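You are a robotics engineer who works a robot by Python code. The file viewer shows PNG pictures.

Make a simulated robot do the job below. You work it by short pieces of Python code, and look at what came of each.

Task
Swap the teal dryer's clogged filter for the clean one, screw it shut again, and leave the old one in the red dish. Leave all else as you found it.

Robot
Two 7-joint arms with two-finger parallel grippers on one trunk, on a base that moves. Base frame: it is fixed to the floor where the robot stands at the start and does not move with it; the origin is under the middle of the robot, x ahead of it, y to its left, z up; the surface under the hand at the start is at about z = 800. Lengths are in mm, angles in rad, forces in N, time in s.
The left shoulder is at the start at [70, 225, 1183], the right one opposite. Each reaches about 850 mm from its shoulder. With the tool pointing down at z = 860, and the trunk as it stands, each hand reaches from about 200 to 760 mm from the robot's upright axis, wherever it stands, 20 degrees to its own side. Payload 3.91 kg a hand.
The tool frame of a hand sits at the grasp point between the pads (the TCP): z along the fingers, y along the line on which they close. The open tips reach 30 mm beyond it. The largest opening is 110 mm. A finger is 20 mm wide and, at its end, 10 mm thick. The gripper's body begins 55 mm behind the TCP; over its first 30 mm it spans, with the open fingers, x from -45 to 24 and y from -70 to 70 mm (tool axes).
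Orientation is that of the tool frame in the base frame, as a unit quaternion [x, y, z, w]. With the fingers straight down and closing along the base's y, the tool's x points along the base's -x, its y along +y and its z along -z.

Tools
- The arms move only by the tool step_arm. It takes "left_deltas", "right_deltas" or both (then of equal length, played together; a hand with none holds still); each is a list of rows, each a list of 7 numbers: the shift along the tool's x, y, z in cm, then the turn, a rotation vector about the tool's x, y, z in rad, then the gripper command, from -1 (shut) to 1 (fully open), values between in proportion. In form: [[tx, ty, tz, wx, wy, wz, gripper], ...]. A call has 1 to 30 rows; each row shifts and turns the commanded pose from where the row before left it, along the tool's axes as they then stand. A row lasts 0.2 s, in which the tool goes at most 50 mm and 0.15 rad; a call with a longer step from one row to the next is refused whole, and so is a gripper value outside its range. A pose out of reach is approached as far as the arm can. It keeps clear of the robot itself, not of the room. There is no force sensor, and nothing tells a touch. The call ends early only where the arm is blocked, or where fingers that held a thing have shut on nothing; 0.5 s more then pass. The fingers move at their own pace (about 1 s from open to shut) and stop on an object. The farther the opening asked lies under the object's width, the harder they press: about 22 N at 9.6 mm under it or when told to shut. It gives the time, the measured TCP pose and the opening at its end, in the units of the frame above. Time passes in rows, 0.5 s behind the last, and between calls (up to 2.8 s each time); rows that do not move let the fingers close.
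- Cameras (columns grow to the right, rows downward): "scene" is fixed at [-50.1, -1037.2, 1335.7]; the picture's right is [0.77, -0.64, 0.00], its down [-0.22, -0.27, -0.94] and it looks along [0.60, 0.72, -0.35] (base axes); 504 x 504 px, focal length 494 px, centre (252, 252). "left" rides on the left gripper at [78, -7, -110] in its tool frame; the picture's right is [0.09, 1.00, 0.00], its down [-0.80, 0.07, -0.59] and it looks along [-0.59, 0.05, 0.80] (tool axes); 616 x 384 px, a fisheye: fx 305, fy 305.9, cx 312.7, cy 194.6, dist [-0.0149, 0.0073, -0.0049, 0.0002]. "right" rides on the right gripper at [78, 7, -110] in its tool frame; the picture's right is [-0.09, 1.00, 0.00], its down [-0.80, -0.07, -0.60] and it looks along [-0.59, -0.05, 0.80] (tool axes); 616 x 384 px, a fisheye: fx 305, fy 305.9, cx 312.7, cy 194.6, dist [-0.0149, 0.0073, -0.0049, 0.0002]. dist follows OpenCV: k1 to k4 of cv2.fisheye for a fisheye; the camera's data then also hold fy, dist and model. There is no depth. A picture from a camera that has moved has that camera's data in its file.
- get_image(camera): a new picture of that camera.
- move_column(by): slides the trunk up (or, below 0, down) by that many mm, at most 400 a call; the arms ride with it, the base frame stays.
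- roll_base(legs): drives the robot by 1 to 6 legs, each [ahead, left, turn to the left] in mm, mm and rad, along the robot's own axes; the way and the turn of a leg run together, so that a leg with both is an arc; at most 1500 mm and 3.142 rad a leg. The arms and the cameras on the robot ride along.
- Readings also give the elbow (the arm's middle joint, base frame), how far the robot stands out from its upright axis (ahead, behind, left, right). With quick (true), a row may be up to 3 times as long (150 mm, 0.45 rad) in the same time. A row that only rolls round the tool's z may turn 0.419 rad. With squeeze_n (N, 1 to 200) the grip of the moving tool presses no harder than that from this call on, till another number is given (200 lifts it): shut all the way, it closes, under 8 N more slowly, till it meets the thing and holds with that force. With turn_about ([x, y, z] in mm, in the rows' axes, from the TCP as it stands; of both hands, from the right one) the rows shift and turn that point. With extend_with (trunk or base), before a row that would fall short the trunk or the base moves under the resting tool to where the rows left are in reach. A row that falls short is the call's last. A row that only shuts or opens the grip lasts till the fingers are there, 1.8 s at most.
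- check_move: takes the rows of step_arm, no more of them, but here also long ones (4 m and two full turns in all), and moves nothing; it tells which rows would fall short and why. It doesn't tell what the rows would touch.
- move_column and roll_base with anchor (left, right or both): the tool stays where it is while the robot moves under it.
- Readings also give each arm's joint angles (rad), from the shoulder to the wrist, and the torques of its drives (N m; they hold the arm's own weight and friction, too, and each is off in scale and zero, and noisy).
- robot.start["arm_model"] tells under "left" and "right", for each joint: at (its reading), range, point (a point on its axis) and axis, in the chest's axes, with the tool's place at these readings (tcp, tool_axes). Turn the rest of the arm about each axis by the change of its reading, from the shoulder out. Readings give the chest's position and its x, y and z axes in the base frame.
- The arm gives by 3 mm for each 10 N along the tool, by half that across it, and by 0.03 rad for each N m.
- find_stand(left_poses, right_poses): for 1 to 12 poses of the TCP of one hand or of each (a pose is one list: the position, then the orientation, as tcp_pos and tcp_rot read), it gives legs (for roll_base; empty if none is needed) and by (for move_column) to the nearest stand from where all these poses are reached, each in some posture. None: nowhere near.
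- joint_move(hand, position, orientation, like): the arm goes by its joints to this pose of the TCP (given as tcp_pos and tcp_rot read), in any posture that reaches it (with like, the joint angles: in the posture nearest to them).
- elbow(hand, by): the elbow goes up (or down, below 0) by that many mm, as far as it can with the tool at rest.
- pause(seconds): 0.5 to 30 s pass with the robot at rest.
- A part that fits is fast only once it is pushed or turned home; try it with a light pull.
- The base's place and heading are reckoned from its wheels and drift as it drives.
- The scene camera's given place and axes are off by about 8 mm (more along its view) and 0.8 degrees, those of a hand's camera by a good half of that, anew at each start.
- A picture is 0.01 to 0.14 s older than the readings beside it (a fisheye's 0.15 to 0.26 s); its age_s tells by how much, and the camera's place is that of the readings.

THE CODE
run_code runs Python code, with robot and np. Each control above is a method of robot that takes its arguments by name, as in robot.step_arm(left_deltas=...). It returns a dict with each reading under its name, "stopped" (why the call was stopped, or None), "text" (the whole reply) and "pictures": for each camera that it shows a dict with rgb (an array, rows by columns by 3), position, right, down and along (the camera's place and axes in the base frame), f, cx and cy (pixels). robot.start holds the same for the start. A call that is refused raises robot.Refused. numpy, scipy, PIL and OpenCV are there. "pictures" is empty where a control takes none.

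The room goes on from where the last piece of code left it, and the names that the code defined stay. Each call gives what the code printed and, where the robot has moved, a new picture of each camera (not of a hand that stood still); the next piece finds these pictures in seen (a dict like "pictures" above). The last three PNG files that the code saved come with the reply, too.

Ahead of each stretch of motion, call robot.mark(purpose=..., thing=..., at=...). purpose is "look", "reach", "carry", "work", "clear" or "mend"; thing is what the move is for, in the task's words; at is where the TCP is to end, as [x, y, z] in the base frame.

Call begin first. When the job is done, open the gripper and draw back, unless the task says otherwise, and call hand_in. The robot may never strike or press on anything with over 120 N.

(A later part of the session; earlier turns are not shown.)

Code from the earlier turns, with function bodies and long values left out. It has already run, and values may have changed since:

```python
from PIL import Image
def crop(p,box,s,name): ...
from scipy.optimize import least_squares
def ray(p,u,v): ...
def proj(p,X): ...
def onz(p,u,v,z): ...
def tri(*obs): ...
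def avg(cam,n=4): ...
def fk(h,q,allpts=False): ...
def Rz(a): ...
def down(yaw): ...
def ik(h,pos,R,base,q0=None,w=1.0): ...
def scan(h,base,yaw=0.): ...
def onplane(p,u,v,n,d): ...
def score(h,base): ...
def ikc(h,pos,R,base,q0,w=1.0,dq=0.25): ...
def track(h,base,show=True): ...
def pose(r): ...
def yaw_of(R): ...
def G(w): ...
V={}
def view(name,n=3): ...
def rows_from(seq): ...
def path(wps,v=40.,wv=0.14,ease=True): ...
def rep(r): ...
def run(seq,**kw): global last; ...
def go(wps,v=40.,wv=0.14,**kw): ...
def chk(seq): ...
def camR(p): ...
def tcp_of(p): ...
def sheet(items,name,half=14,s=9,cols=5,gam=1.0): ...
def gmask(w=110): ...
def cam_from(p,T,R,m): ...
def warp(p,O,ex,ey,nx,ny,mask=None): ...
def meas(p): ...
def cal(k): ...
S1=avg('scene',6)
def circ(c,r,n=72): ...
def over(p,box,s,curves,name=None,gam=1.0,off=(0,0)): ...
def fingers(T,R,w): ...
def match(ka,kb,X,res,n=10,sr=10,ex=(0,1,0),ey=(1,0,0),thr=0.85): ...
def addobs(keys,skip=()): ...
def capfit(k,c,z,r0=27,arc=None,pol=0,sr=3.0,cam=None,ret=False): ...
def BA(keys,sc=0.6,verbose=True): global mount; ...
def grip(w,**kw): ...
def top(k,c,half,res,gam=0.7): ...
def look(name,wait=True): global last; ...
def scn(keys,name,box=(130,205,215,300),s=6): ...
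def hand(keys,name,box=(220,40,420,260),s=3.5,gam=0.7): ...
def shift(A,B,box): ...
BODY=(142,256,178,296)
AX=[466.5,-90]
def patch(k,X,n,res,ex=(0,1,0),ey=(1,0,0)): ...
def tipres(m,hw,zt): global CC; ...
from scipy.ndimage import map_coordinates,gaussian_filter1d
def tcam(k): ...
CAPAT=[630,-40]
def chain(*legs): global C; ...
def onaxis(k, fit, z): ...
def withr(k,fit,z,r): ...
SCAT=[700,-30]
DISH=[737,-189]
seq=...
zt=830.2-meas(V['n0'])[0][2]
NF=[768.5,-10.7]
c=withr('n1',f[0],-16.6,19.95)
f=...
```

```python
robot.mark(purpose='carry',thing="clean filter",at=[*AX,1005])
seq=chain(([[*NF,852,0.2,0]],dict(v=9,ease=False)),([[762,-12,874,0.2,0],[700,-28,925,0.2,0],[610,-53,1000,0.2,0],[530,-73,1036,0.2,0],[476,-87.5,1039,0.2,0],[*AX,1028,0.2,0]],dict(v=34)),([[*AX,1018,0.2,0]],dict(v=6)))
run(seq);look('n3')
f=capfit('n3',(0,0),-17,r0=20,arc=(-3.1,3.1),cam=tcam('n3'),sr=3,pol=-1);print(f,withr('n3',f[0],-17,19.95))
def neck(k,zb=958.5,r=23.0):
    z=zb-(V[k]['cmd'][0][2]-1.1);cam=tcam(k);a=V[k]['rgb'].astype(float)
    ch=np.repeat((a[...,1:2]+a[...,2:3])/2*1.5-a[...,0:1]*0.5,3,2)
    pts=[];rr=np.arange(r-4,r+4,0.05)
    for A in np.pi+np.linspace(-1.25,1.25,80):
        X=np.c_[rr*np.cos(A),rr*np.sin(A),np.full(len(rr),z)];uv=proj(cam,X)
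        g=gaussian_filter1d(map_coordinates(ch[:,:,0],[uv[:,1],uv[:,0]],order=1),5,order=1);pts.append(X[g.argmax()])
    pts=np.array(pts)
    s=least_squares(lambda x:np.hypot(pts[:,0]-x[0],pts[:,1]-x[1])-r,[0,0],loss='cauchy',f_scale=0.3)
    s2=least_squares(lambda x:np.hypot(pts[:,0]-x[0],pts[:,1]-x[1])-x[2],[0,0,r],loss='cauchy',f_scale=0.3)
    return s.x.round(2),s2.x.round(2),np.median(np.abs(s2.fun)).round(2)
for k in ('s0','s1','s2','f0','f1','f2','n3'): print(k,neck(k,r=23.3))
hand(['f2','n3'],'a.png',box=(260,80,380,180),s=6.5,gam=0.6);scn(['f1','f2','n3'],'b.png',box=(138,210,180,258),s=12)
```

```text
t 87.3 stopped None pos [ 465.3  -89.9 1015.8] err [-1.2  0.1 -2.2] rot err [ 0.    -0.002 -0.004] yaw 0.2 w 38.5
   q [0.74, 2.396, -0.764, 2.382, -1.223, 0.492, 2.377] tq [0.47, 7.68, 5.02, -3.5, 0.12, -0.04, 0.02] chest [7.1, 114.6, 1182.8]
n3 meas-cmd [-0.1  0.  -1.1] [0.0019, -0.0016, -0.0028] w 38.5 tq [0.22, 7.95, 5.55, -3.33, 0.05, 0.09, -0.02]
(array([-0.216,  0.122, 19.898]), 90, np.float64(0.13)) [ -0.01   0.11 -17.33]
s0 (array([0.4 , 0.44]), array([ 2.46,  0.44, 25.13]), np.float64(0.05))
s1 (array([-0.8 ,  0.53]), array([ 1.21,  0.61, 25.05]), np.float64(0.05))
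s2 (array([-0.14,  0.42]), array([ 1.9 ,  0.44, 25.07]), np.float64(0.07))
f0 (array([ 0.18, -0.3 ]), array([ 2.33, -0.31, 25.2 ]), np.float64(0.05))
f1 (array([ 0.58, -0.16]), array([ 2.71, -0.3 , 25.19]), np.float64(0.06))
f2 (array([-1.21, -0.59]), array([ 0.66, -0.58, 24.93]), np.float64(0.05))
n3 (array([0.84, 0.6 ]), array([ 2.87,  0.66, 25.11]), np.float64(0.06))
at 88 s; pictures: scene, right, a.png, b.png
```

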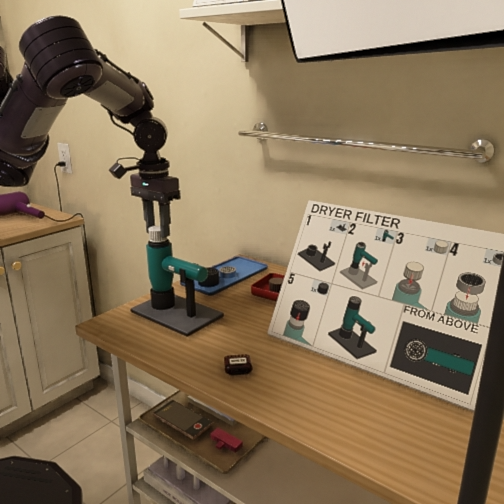

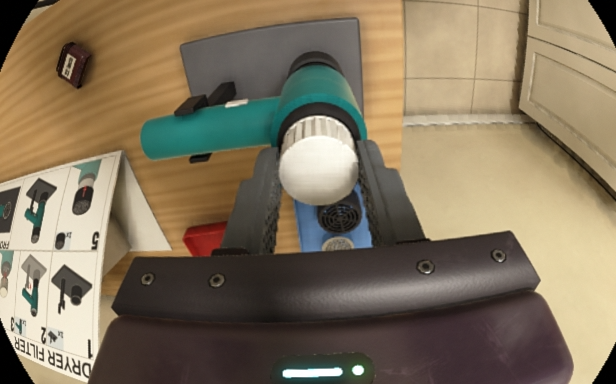

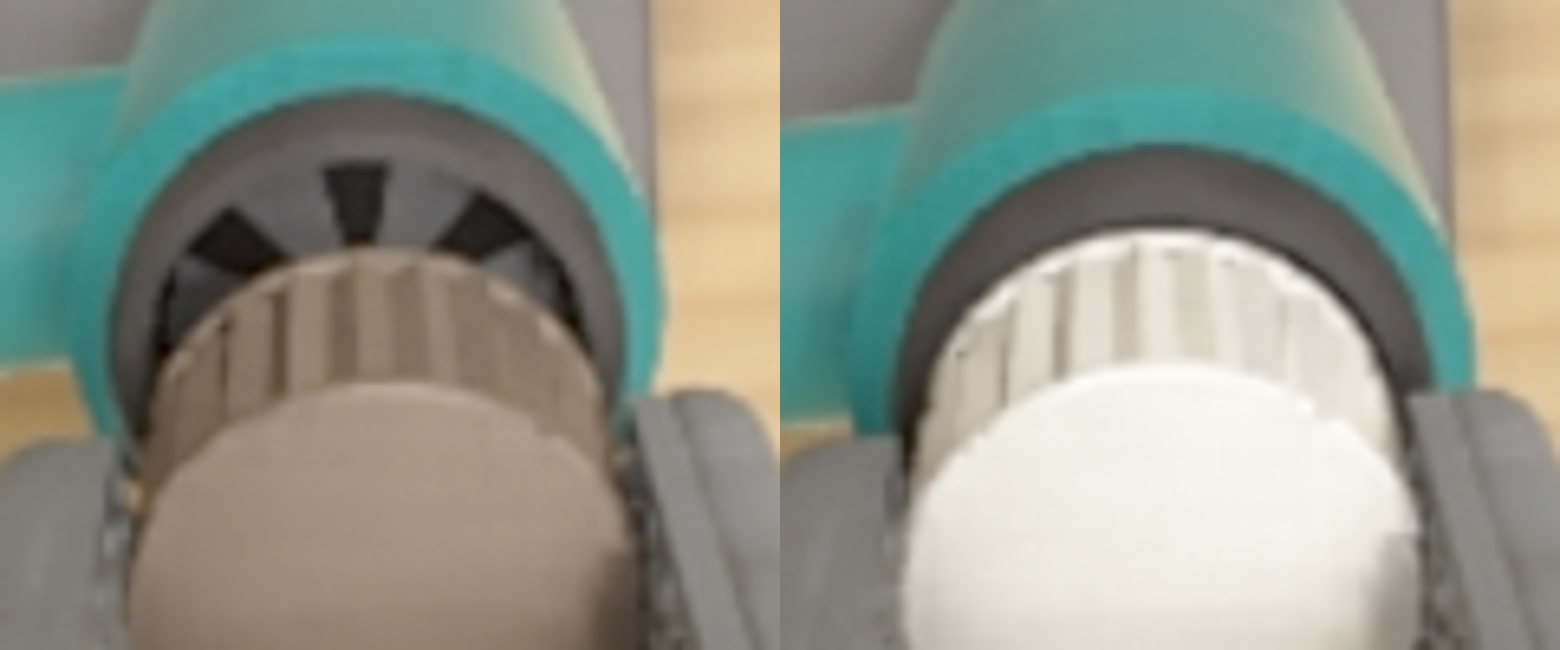

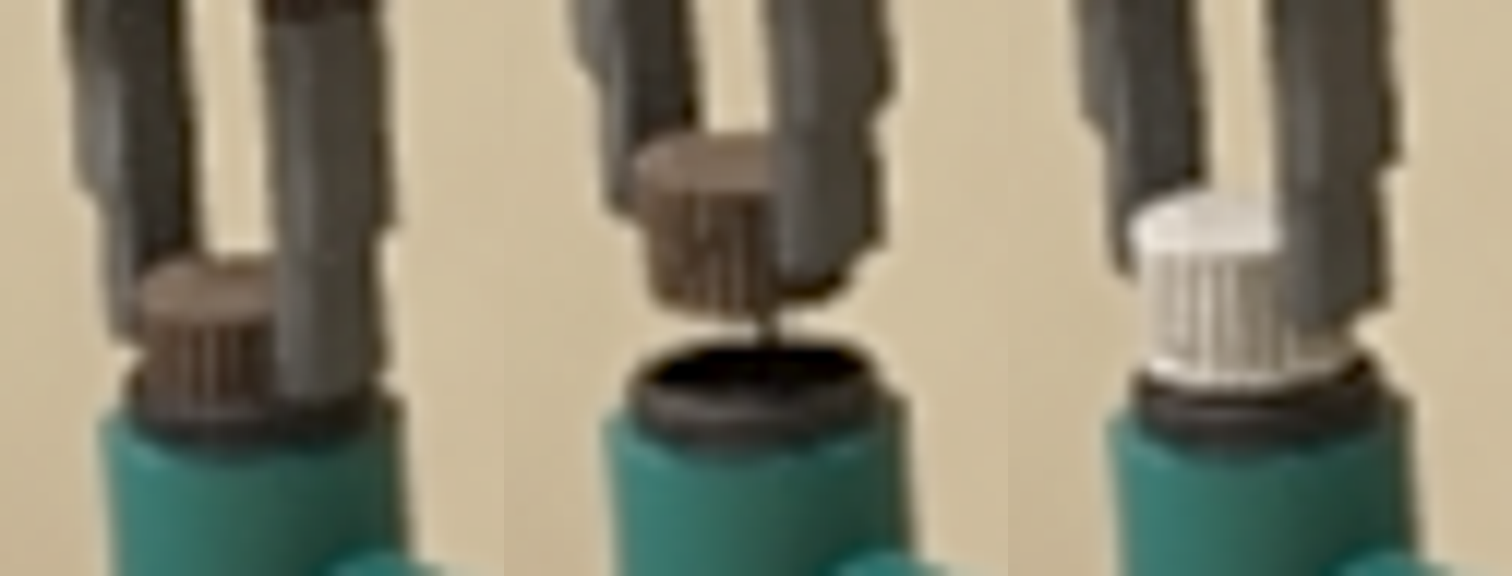

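```python
A2=[467.1,-89.5]
robot.mark(purpose='carry',thing="clean filter",at=[*A2,1003.5])
run(np.array([[*A2,z,0.2,0] for z in (1016.5,1014.5,1012.5,1010.5,1008.5,1006.5,1005,1003.5)]));look('n4')
f=capfit('n4',(0,0),-17,r0=20,arc=(-3.1,3.1),cam=tcam('n4'),sr=3,pol=-1);print(f,withr('n4',f[0],-17,19.95),neck('n4',r=23.3))
print('body shift',shift(S1,V['n4']['S'],BODY))
hand(['f1','n4'],'a.png',box=(260,80,380,215),s=6,gam=0.6);scn(['f1','n4'],'b.png',box=(138,210,180,258),s=14)
```

```text
t 89.7 stopped None pos [ 466.9  -89.6 1003.6] err [-0.2 -0.1  0.1] rot err [ 0.002 -0.002 -0.006] yaw 0.2 w 38.5
   q [0.73, 2.37, -0.798, 2.381, -1.199, 0.449, 2.388] tq [0.01, 7.19, 5.2, -3.31, 0.15, -0.04, 0.04] chest [6.9, 114.4, 1182.9]
n4 meas-cmd [ 0.9 -0.4  0.1] [0.0024, -0.0025, -0.0029] w 38.5 tq [0.32, 7.8, 4.82, -2.52, 0.1, -0.02, 0.0]
(array([-0.21 ,  0.146, 19.939]), 90, np.float64(0.12)) [ -0.16   0.14 -17.07] (array([-0.82, -0.32]), array([ 1.11, -0.34, 25.01]), np.float64(0.04))
body shift (array([0.34, 0.13], dtype=float32), 0.999)
at 90 s; pictures: scene, right, a.png, b.png
```

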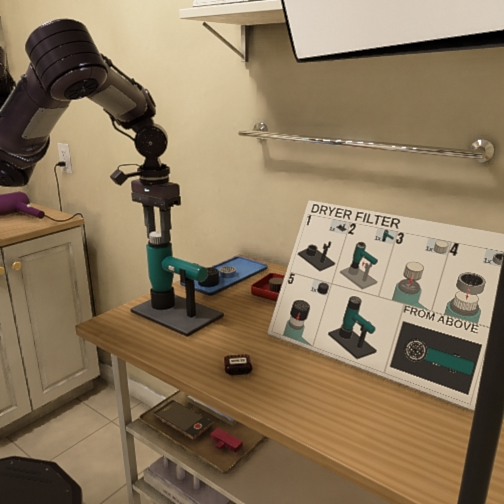

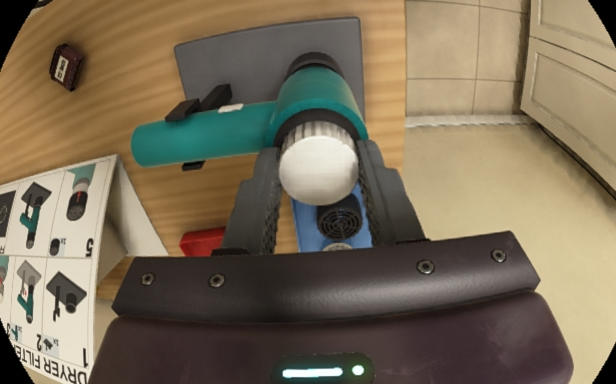

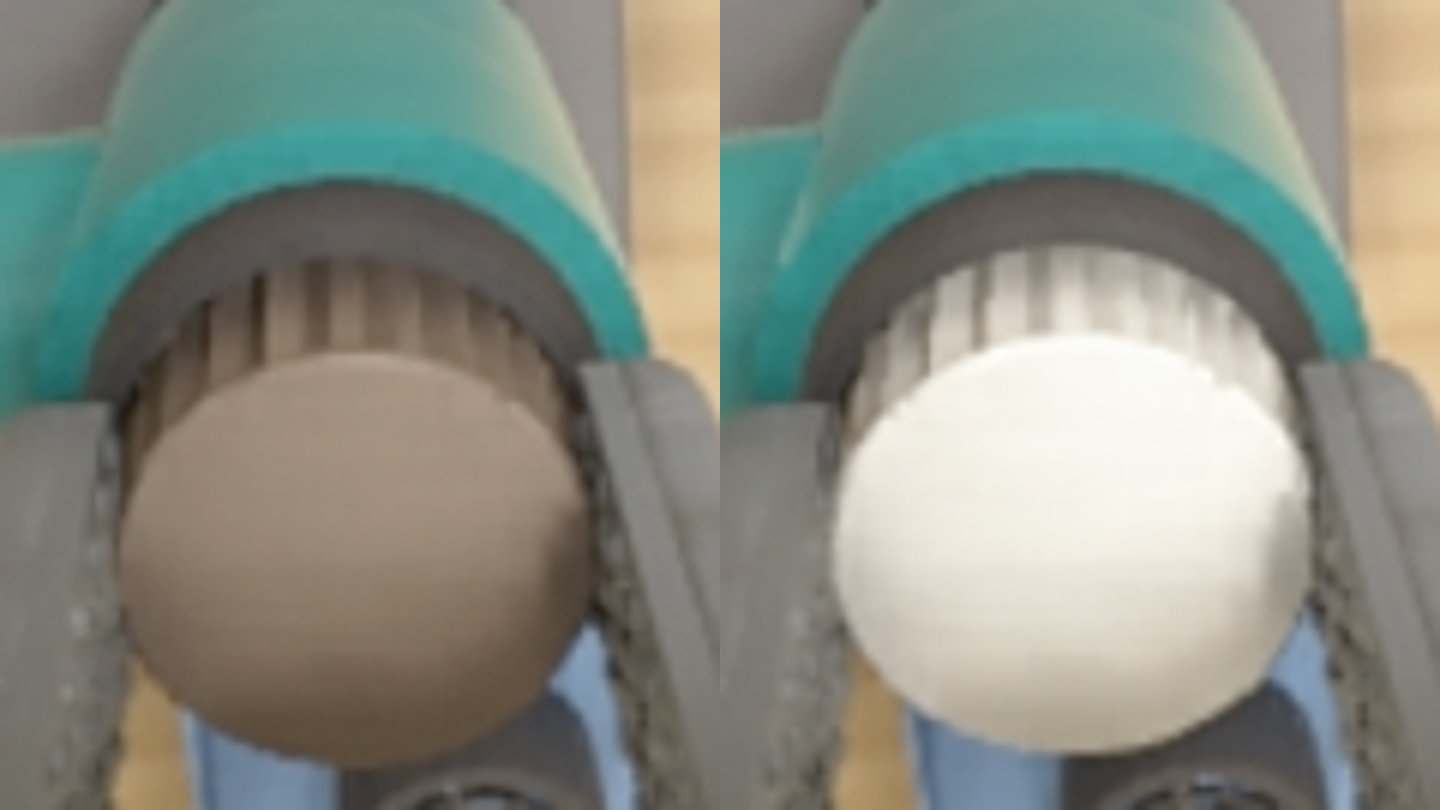

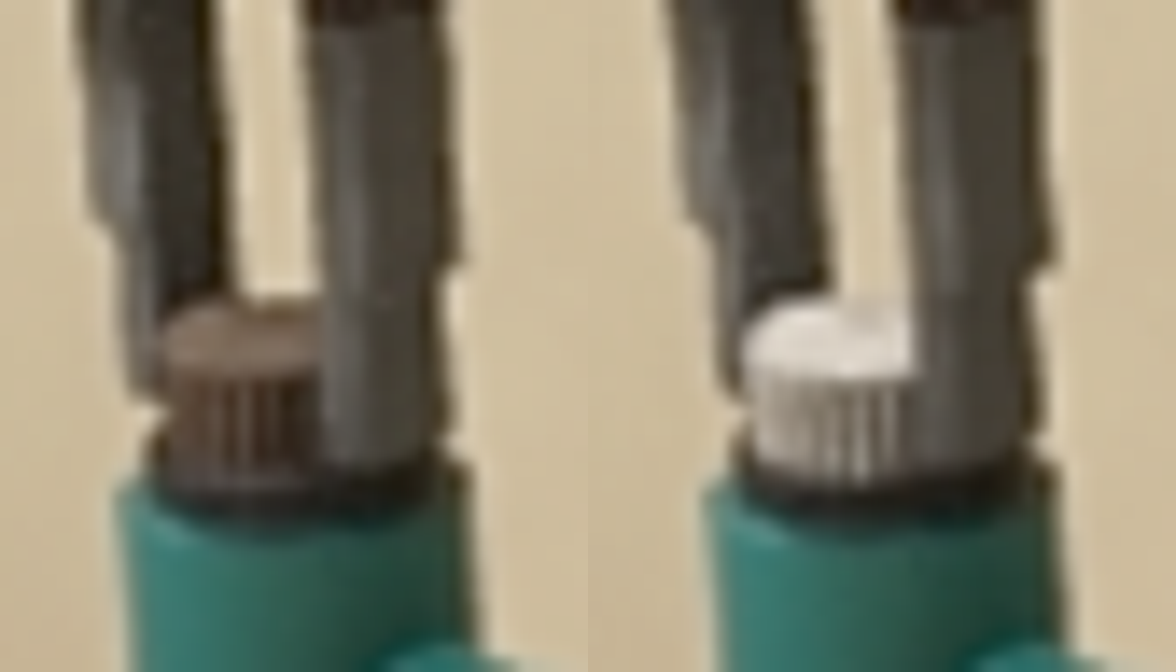

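```python
robot.mark(purpose='work',thing="clean filter",at=[*A2,1002])
run(np.array([[*A2,1001.7,0.2,0],[*A2,1001.7,0.2,0]]))
robot.mark(purpose='clear',thing="clean filter",at=[*A2,1005])
run(np.array([[*A2,1004.7,0.2,0],[*A2,1004.7,0.2,54]]));look('n5')
robot.mark(purpose='reach',thing="screen over the filter",at=[*SCAT,837.5])
seq=chain(([[*A2,1026,0.2,56],[480,-86,1038,0.2,58],[545,-68,1036,0.22,60],[640,-43,980,0.27,60],[696,-31,905,0.3,60],[*SCAT,862,0.3,60]],dict(v=36)),([[*SCAT,837.5,0.3,60]],dict(v=11)))
run(seq);look('s5')
for k in ('s4','s5'):
    f=capfit(k,(0,0),-16,r0=23,arc=(-1.7,1.7),cam=tcam(k),sr=3);print(f,withr(k,f[0],-16,23.0))
hand(['f0','n5','s5'],'a.png',box=(250,85,390,225),s=3.7);scn(['s4','s5'],'b.png',box=(138,215,180,258),s=14)
```

```text
t 90.6 stopped None pos [ 466.7  -89.6 1003.5] err [-0.4 -0.1  1.8] rot err [ 0.001 -0.006 -0.004] yaw 0.2 w 38.5
   q [0.731, 2.37, -0.803, 2.381, -1.197, 0.445, 2.386] tq [-1.16, 6.06, 3.58, -2.58, 0.11, -0.01, -0.03] chest [6.2, 115.4, 1182.9]
t 91.5 stopped None pos [ 466.6  -89.5 1003.7] err [-0.5  0.  -1. ] rot err [ 0.002 -0.002 -0.004] yaw 0.2 w 54.4
   q [0.733, 2.372, -0.798, 2.384, -1.199, 0.449, 2.388] tq [0.07, 7.46, 5.33, -3.39, 0.02, 0.05, -0.04] chest [7.3, 114.8, 1182.7]
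n5 meas-cmd [ 0.8 -0.3 -0.9] [0.0024, -0.0011, -0.003] w 54.4 tq [0.37, 7.9, 5.38, -3.26, 0.08, 0.06, 0.03]
t 95.3 stopped None pos [701.4 -30.  836.7] err [ 1.4  0.  -0.8] rot err [ 0.002  0.    -0.001] yaw 0.3 w 59.3
   q [-0.897, 2.122, 0.143, 1.388, -0.791, 0.464, 2.271] tq [12.88, 8.27, 4.85, -3.25, 0.0, -0.01, 0.01] chest [8.5, 114.9, 1182.1]
s5 meas-cmd [ 2.  -0.3 -0.2] [0.0014, 0.0014, -0.0011] w 59.3 tq [12.85, 8.71, 4.88, -3.31, -0.01, 0.02, 0.03]
(array([-0.151, -0.027, 23.073]), 90, np.float64(0.07)) [ -0.4   -0.02 -15.6 ]
(array([ 0.185,  0.636, 23.07 ]), 90, np.float64(0.07)) [ -0.06   0.64 -15.62]
at 96 s; pictures: scene, right, a.png, b.png
```

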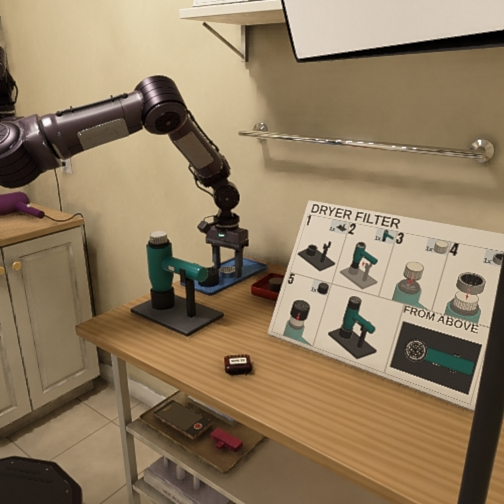

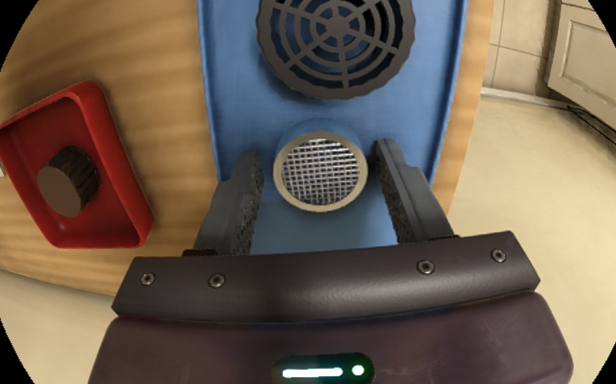

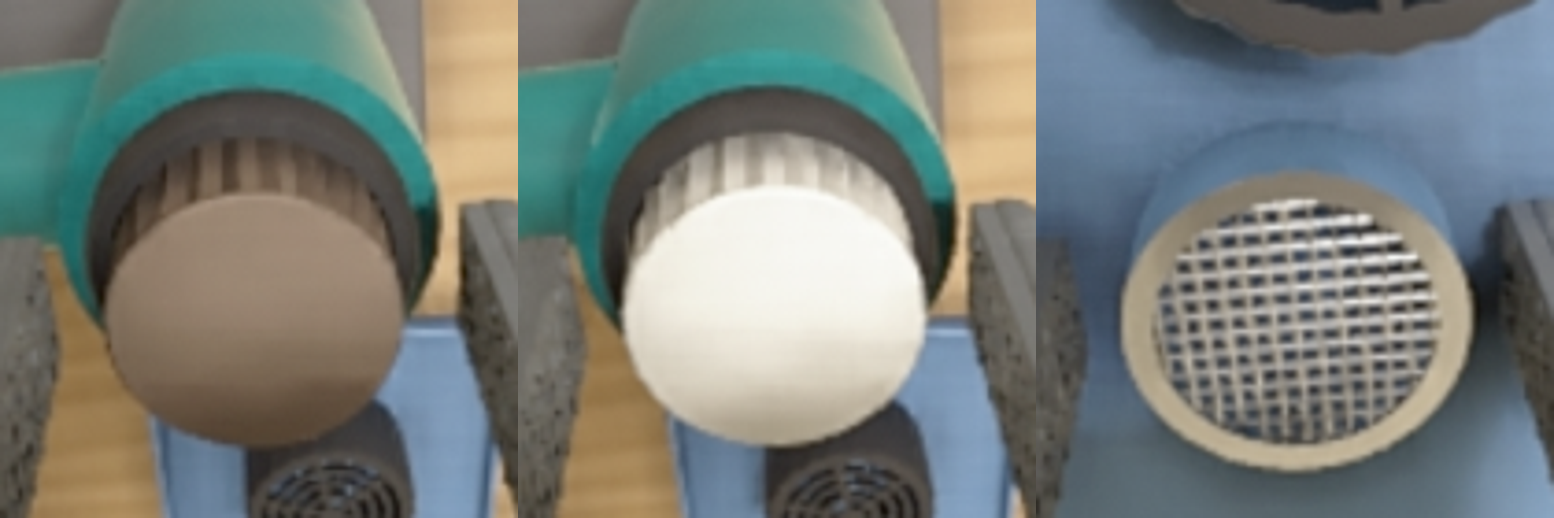

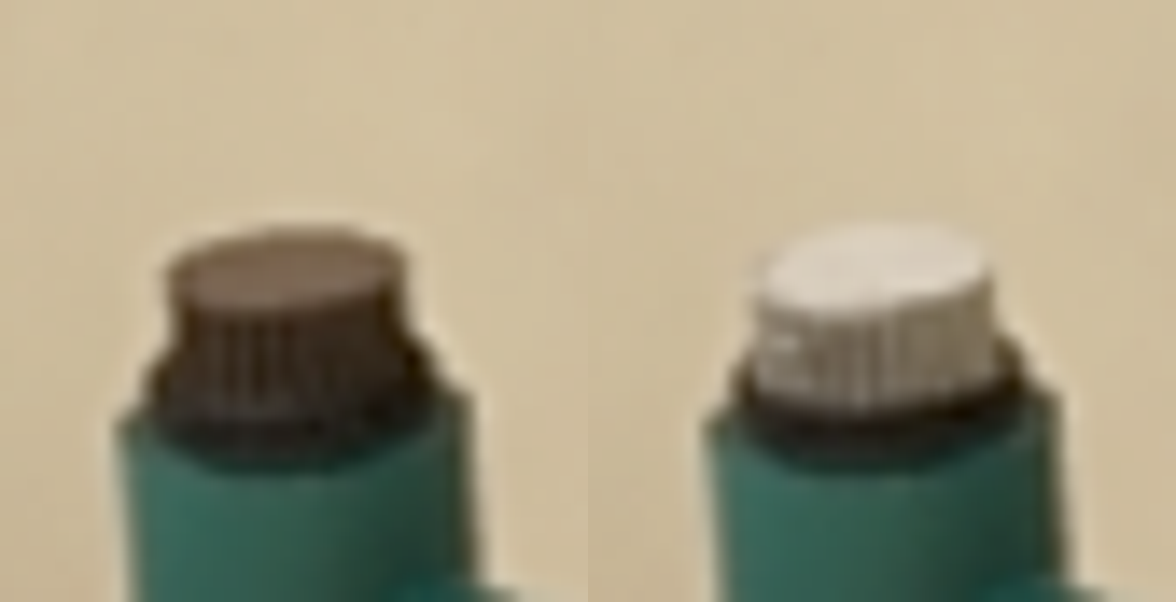

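```python
def rimpts(k,c,z,r0,arc=(-3.14,3.14),pol=-1,sr=2.5,cam=None,n=160):
    cam=cam or tcam(k);im=cam['rgb'].astype(float).sum(2);rr=np.arange(r0-sr,r0+sr,0.04);out=[]
    for a in np.linspace(*arc,n):
        X=np.c_[c[0]+rr*np.cos(a),c[1]+rr*np.sin(a),np.full(len(rr),z)];uv=proj(cam,X)
        g=gaussian_filter1d(map_coordinates(im,[uv[:,1],uv[:,0]],order=3),5,order=1);g=np.abs(g) if pol==0 else pol*g
        if g.max()>1.0: out.append(uv[g.argmax()])
    return np.array(out)
def circ3(k,uv,z,r):
    cam=tcam(k);D=np.array([ray(cam,*p)[1] for p in uv]);o=cam['position']
    def f(x):
        n=np.array([x[3],x[4],1]);X=o+D*(((x[:3]-o)@n)/(D@n))[:,None];return np.linalg.norm(X-x[:3],axis=1)-r
    s=least_squares(f,[0,0,z,0,0],loss='cauchy',f_scale=0.15);return s.x.round(3),len(uv),np.median(np.abs(s.fun)).round(3)
for k in ('f0','f1','n1','n2','n3','n4','n5'): print(k,circ3(k,rimpts(k,(0,0),-17,20),-17,19.95),neck(k,r=23.3)[0] if k[0]=='f' or k>'n2' else '')
hand(['n4','n5'],'a.png',box=(260,80,380,215),s=6,gam=1.3)
S4=avg('scene',10)
Image.fromarray(np.hstack([Image.fromarray(s_['rgb']).crop((143,224,178,254)).resize((700,600),Image.NEAREST) for s_ in (V['s4']['S'],S4)])).save('b.png')
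```

```text
f0 (array([  1.094,  -0.032, -18.513,   0.001,  -0.032]), 123, np.float64(0.13)) [ 0.18 -0.3 ]
f1 (array([  3.498,   0.063, -20.626,  -0.066,  -0.006]), 113, np.float64(0.139)) [ 0.58 -0.16]
n1 (array([  0.4  ,  -0.09 , -17.   ,  -0.014,   0.008]), 160, np.float64(0.099)) 
n2 (array([  1.033,   0.049, -19.038,  -0.034,   0.015]), 160, np.float64(0.116)) 
n3 (array([  1.172,  -0.068, -19.37 ,  -0.038,   0.009]), 160, np.float64(0.123)) [0.84 0.6 ]
n4 (array([  0.818,   0.004, -18.8  ,  -0.034,   0.01 ]), 160, np.float64(0.121)) [-0.82 -0.32]
n5 (array([ -0.304,   0.264, -17.249,  -0.015,   0.006]), 160, np.float64(0.086)) [-0.42 -0.31]
at 96 s; pictures: a.png, b.png
```

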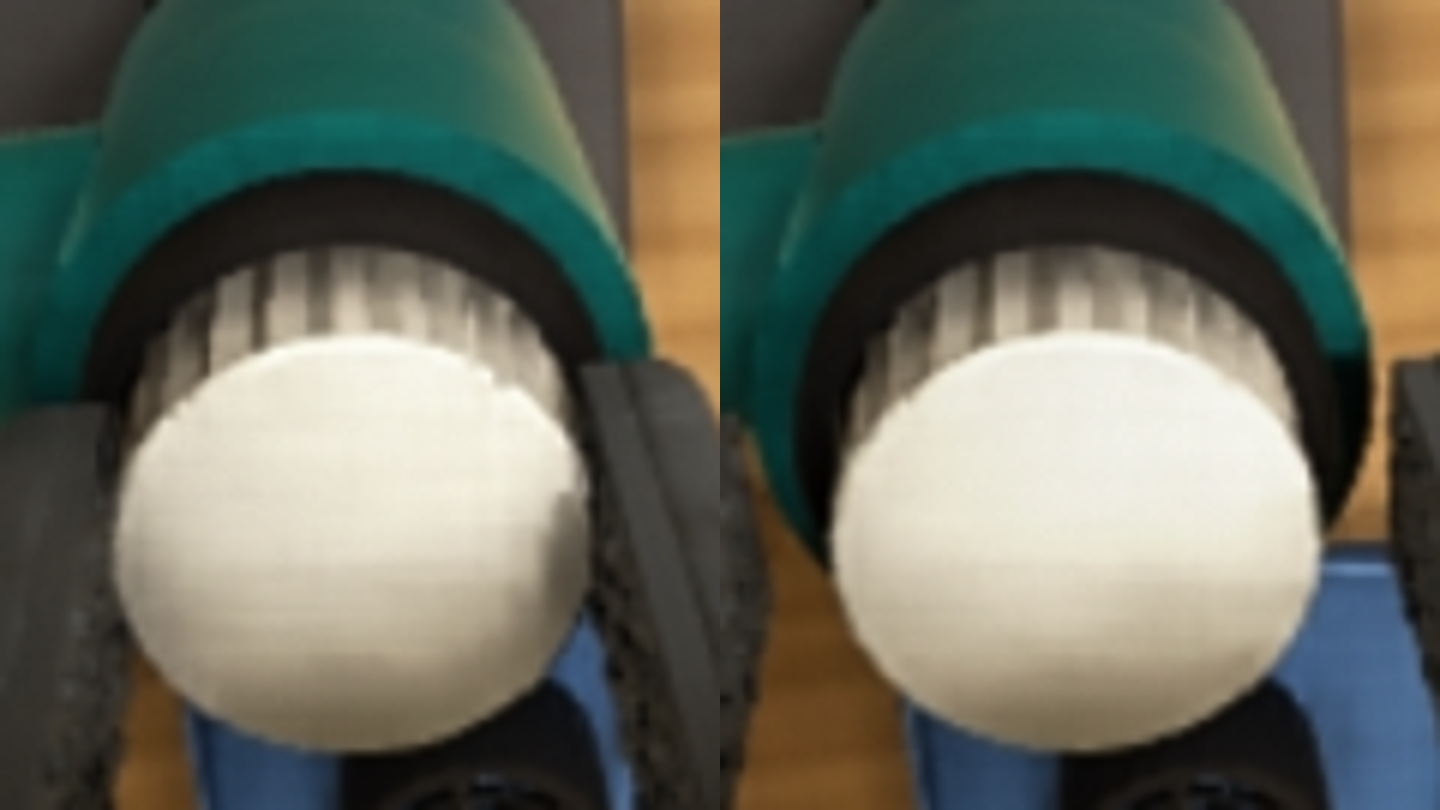

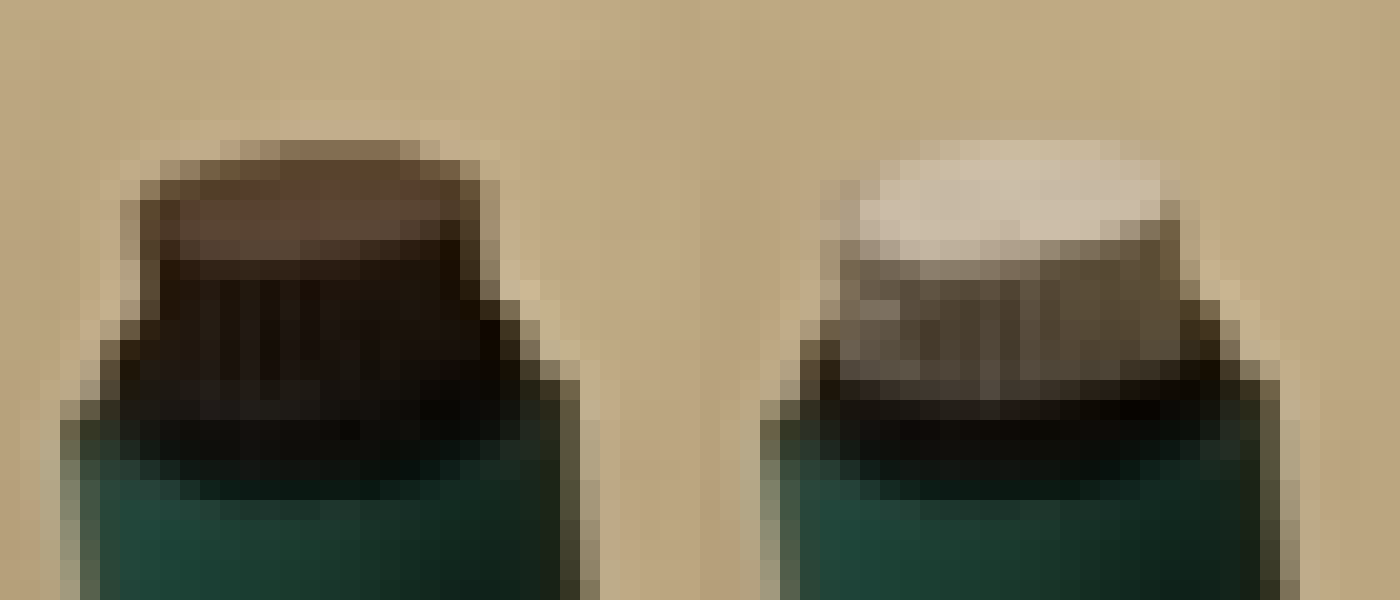

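```python
robot.mark(purpose='reach',thing="screen over the filter",at=[*SCAT,837.5])
grip(0)
A3=[466.7,-89.5]
robot.mark(purpose='carry',thing="screen over the filter",at=[*A3,1007])
seq=chain(([[*SCAT,847,0.3,0]],dict(v=10,ease=False)),([[698,-30.5,880,0.3,0],[680,-35,930,0.29,0],[610,-53,1005,0.25,0],[530,-73,1042,0.21,0],[476,-87.5,1046,0.2,0],[*A3,1036,0.2,0]],dict(v=34)),([[*A3,1027,0.2,0]],dict(v=6)))
run(seq);look('s6')
for k in ('s1','s2','s6'):
    f=capfit(k,(0,0),-16,r0=23,arc=(-1.2,1.2),cam=tcam(k),sr=2);print(k,f,withr(k,f[0],-16,23.0),neck(k,r=23.3)[0])
hand(['s2','s6'],'a.png',box=(260,80,380,215),s=6,gam=0.7);scn(['s1','s2','s6'],'b.png',box=(138,210,180,258),s=12)
```

```text
t 97.0 stopped None pos [701.8 -29.8 837.2] err [ 1.8  0.2 -0.3] rot err [-0.002  0.002 -0.001] yaw 0.3 w 45.2
   q [-0.901, 2.136, 0.131, 1.386, -0.773, 0.471, 2.281] tq [11.67, 9.01, 4.64, -3.9, 0.1, -0.01, 0.02] chest [8.2, 114.4, 1183.9]
t 100.1 stopped None pos [ 466.6  -90.  1026.7] err [-0.1 -0.5 -0.3] rot err [0.002 0.    0.004] yaw 0.2 w 45.2
   q [0.738, 2.41, -0.735, 2.375, -1.236, 0.525, 2.367] tq [0.92, 8.22, 5.2, -3.59, 0.07, -0.01, 0.07] chest [6.6, 113.9, 1183.7]
s6 meas-cmd [ 0.4 -0.2 -0.1] [0.0032, -0.0019, 0.0041] w 45.2 tq [0.15, 8.25, 5.42, -3.79, 0.01, 0.07, 0.01]
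s1 (array([-0.471,  0.012, 22.873]), 83, np.float64(0.14)) [ -0.03  -0.01 -16.69] [-0.8   0.53]
s2 (array([-0.546,  0.055, 22.912]), 87, np.float64(0.11)) [ -0.24   0.04 -16.48] [-0.14  0.42]
s6 (array([-0.327,  0.046, 22.815]), 84, np.float64(0.1)) [  0.31   0.02 -17.01] [-0.03  0.1 ]
at 101 s; pictures: scene, right, a.png, b.png
```

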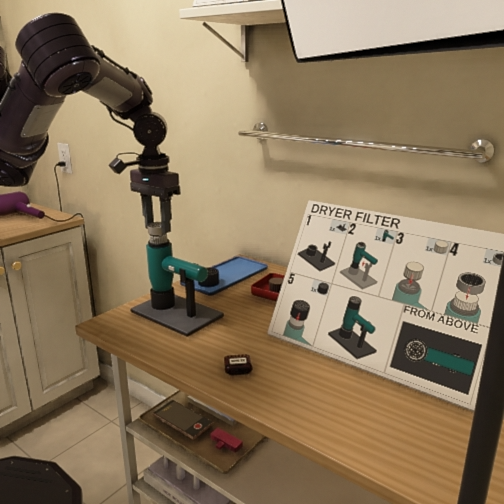

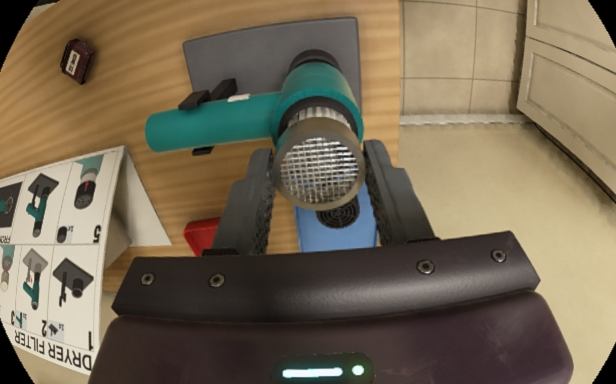

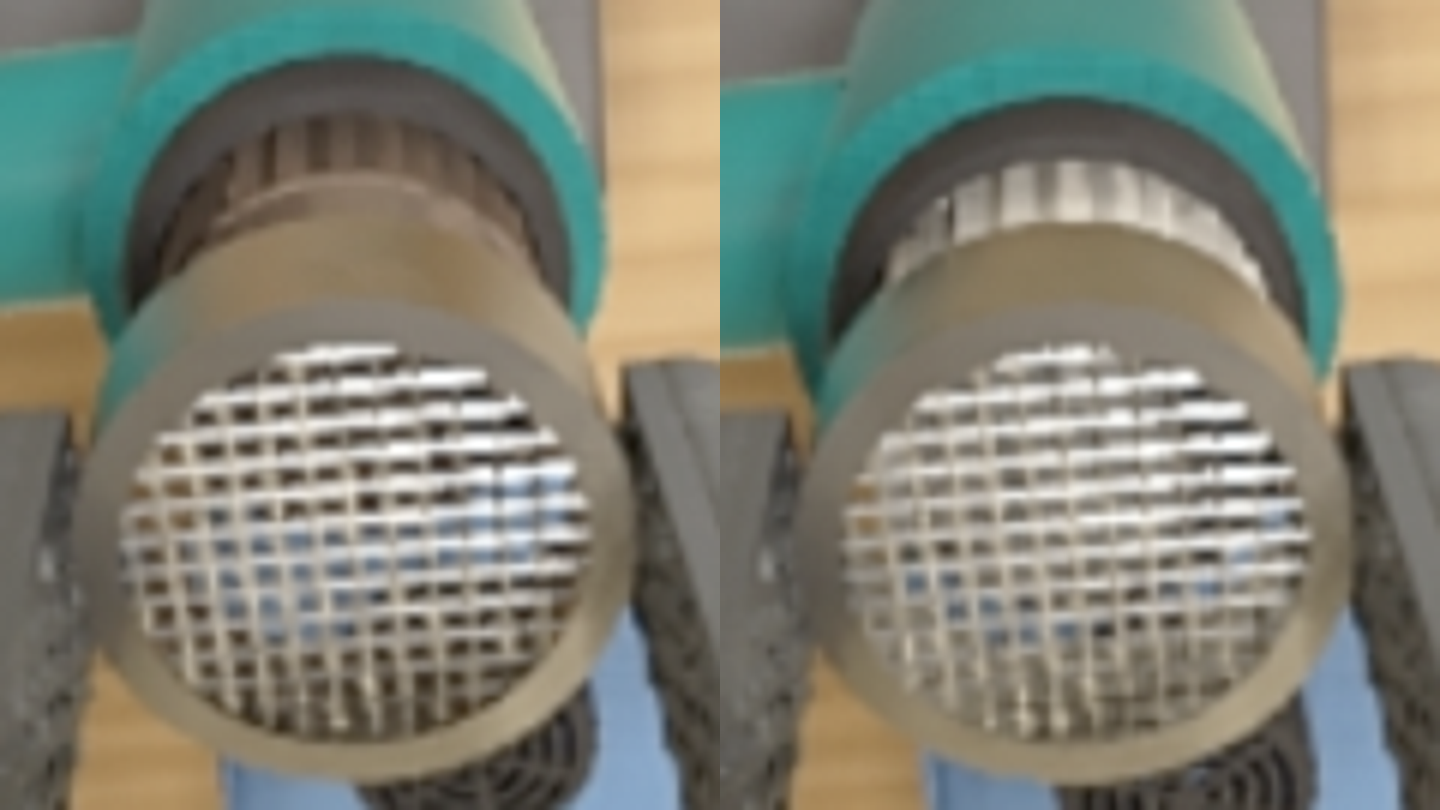

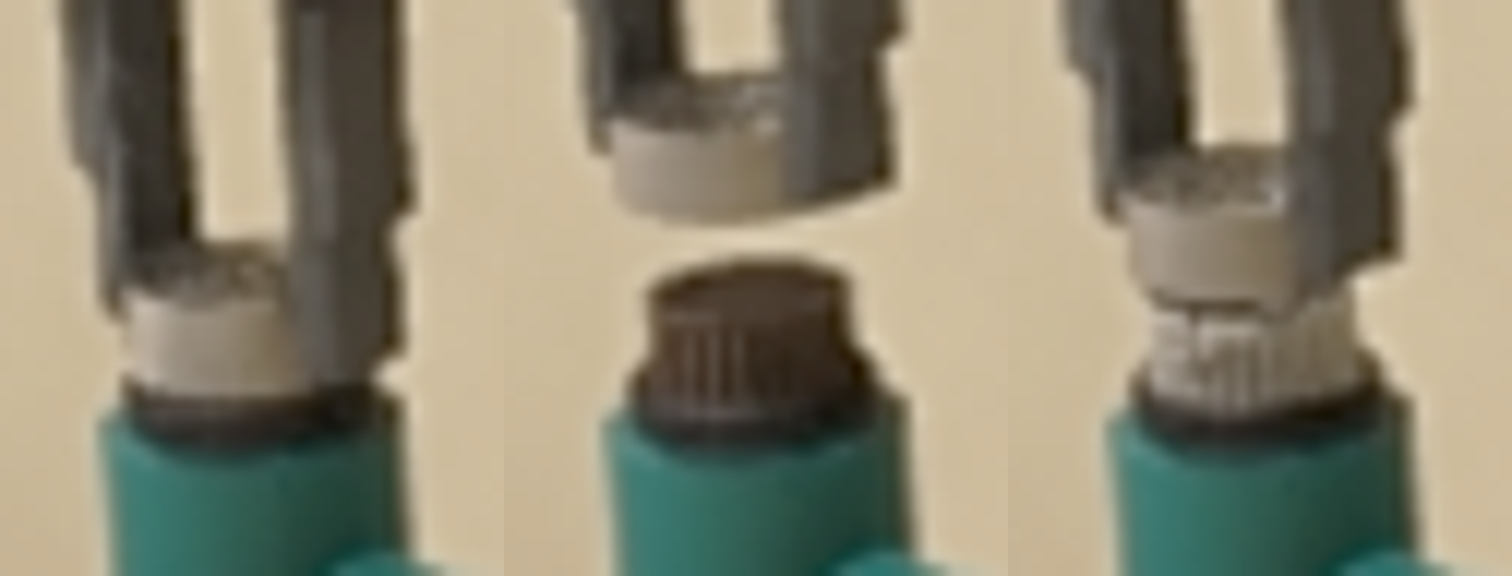

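```python
A3=[466.6,-89.2]
robot.mark(purpose='carry',thing="screen over the filter",at=[*A3,1006])
r=run(np.array([[*A3,z,0.2,0] for z in (1025,1023,1021,1019,1016)]))
if r['right_tcp_pos'][2]-1016<1.2:
    run(np.array([[*A3,z,0.2,0] for z in (1013,1010,1008,1006.5,1005)]))
look('s7')
print(neck('s7',r=23.3)[0],'body shift',shift(S1,V['s7']['S'],BODY))
hand(['s1','s7'],'a.png',box=(260,80,380,215),s=6,gam=0.7);scn(['s1','s7'],'b.png',box=(138,210,180,258),s=14)
```

```text
t 102.0 stopped None pos [ 465.9  -89.5 1015.3] err [-0.7 -0.3 -0.7] rot err [ 0.004 -0.004  0.004] yaw 0.2 w 45.2
   q [0.735, 2.395, -0.766, 2.379, -1.216, 0.489, 2.372] tq [0.05, 7.39, 5.35, -3.58, 0.14, -0.02, 0.02] chest [6.8, 113.9, 1183.7]
t 103.1 stopped None pos [ 465.6  -89.7 1007.4] err [-1.  -0.5  2.4] rot err [ 0.    -0.004  0.004] yaw 0.2 w 45.2
   q [0.73, 2.377, -0.789, 2.381, -1.203, 0.459, 2.379] tq [-0.66, 5.92, 4.38, -2.63, 0.33, 0.06, 0.04] chest [6.2, 114.5, 1184.2]
s7 meas-cmd [ 0.1 -0.8  2.1] [0.0005, -0.0046, 0.0045] w 45.2 tq [-0.26, 6.82, 3.56, -1.62, 0.31, 0.11, 0.01]
[-1.35  0.01] body shift (array([0.18, 0.04], dtype=float32), 0.999)
at 104 s; pictures: scene, right, a.png, b.png
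```

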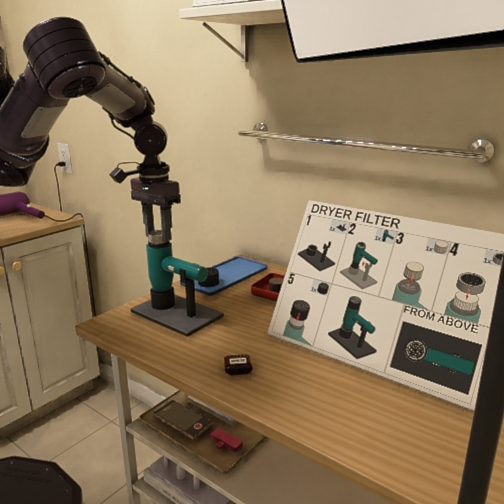

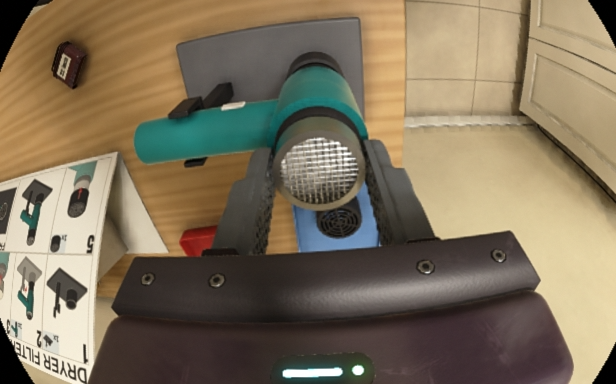

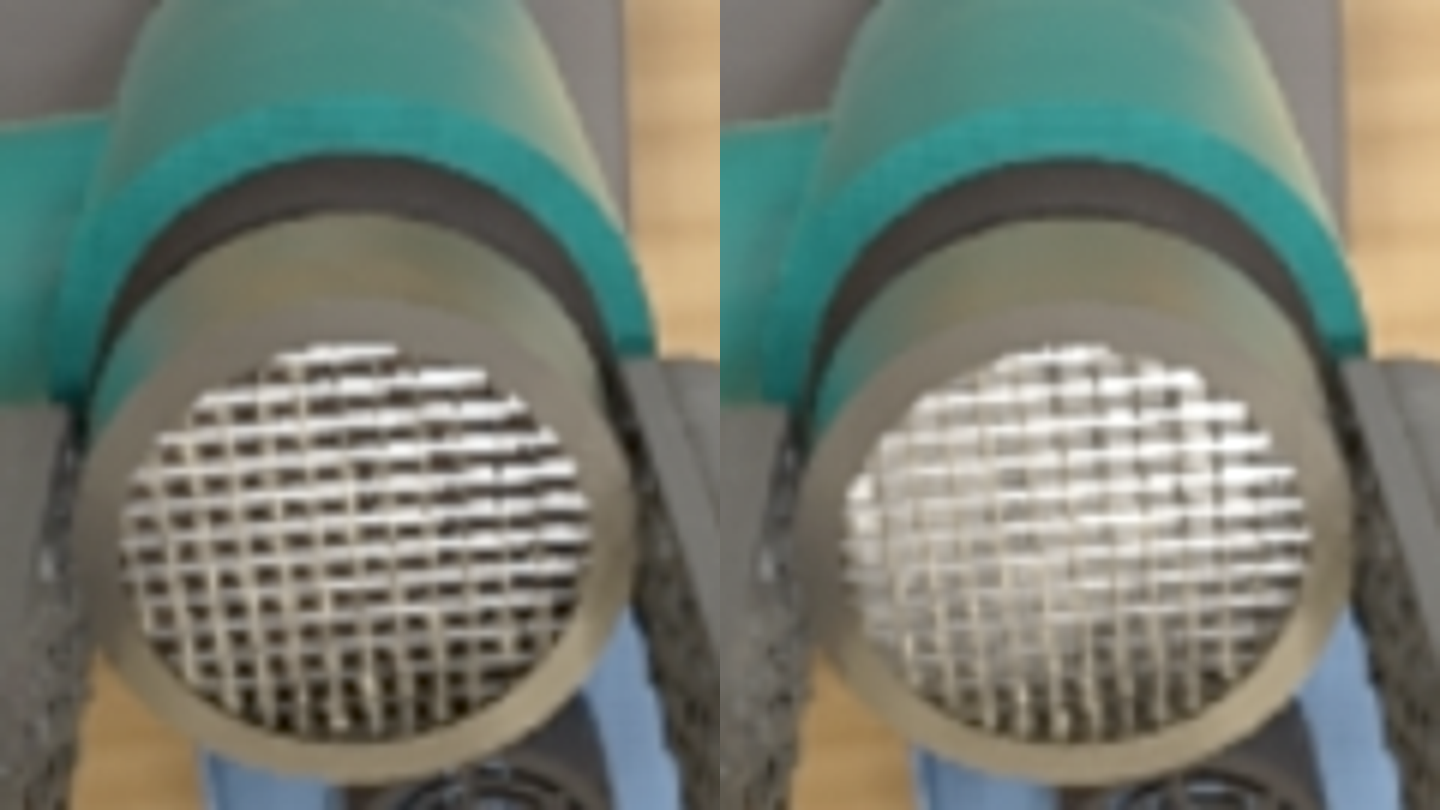

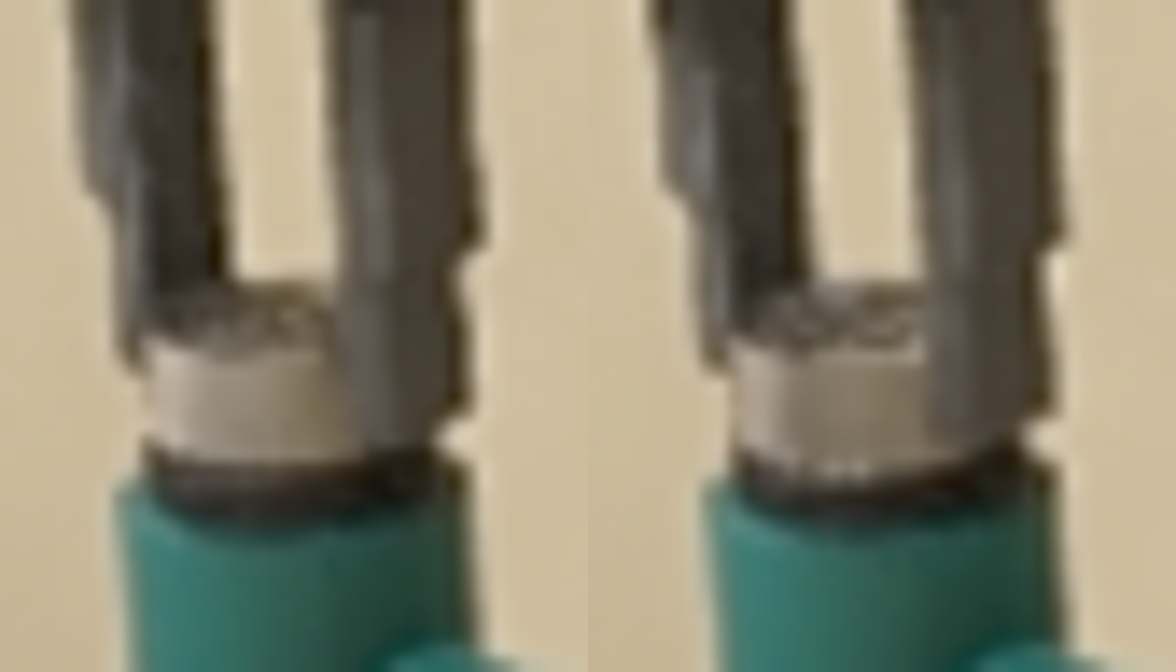

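```python
robot.mark(purpose='clear',thing="screen over the filter",at=[*A3,1008])
run(np.array([[*A3,1007.8,0.2,0],[*A3,1007.8,0.2,60]]))
robot.mark(purpose='reach',thing="teal dryer's cap",at=[*CAPAT,841])
seq=chain(([[*A3,1028,0.4,64],[482,-85,1042,0.6,70],[545,-66,1040,1.0,70],[612,-45,990,1.55,70],[*CAPAT,920,2.1,70],[*CAPAT,872,2.5,70],[*CAPAT,841,2.8,70]],dict(v=30,wv=0.145)))
print(len(seq));chk(seq[:30]);run(seq);look('c2')
for k in ('c1','c2'):
    f=capfit(k,(0,0),-3,r0=27.5,arc=(-1.1,1.1),cam=tcam(k),sr=4);print(k,f,withr(k,f[0],-3,27.3))
hand(['g0','c1','c2'],'a.png',box=(245,85,395,245),s=3.5);scn(['c1','c2'],'b.png',box=(138,215,180,258),s=14)
```

```text
t 104.4 stopped None pos [ 466.3  -90.8 1005.9] err [-0.3 -1.6 -1.9] rot err [ 0.    -0.002  0.004] yaw 0.2 w 60.1
   q [0.731, 2.379, -0.791, 2.384, -1.201, 0.457, 2.381] tq [0.89, 8.38, 5.43, -2.82, 0.11, 0.05, 0.05] chest [7.6, 115.2, 1184.0]
20
every row is in reach
t 108.8 stopped None pos [630.4 -38.7 840.6] err [ 0.4  1.3 -0.4] rot err [ 0.002 -0.    -0.002] yaw 2.8 w 69.3
   q [-0.595, 2.215, -0.258, 1.74, -0.562, 0.375, -0.038] tq [10.68, 10.13, 3.57, -2.92, 0.02, -0.07, 0.06] chest [8.8, 115.4, 1182.7]
c2 meas-cmd [ 0.9  0.5 -1. ] [0.0002, -0.0015, -0.0057] w 69.3 tq [9.98, 10.49, 3.69, -3.2, 0.02, 0.11, -0.06]
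c1 (array([-0.448, -0.009, 26.952]), 90, np.float64(0.16)) [ 0.57 -0.05 -4.44]
c2 (array([-3.08 ,  2.392, 30.5  ]), 90, np.float64(0.22)) [-11.1    2.49   8.72]
at 109 s; pictures: scene, right, a.png, b.png
```

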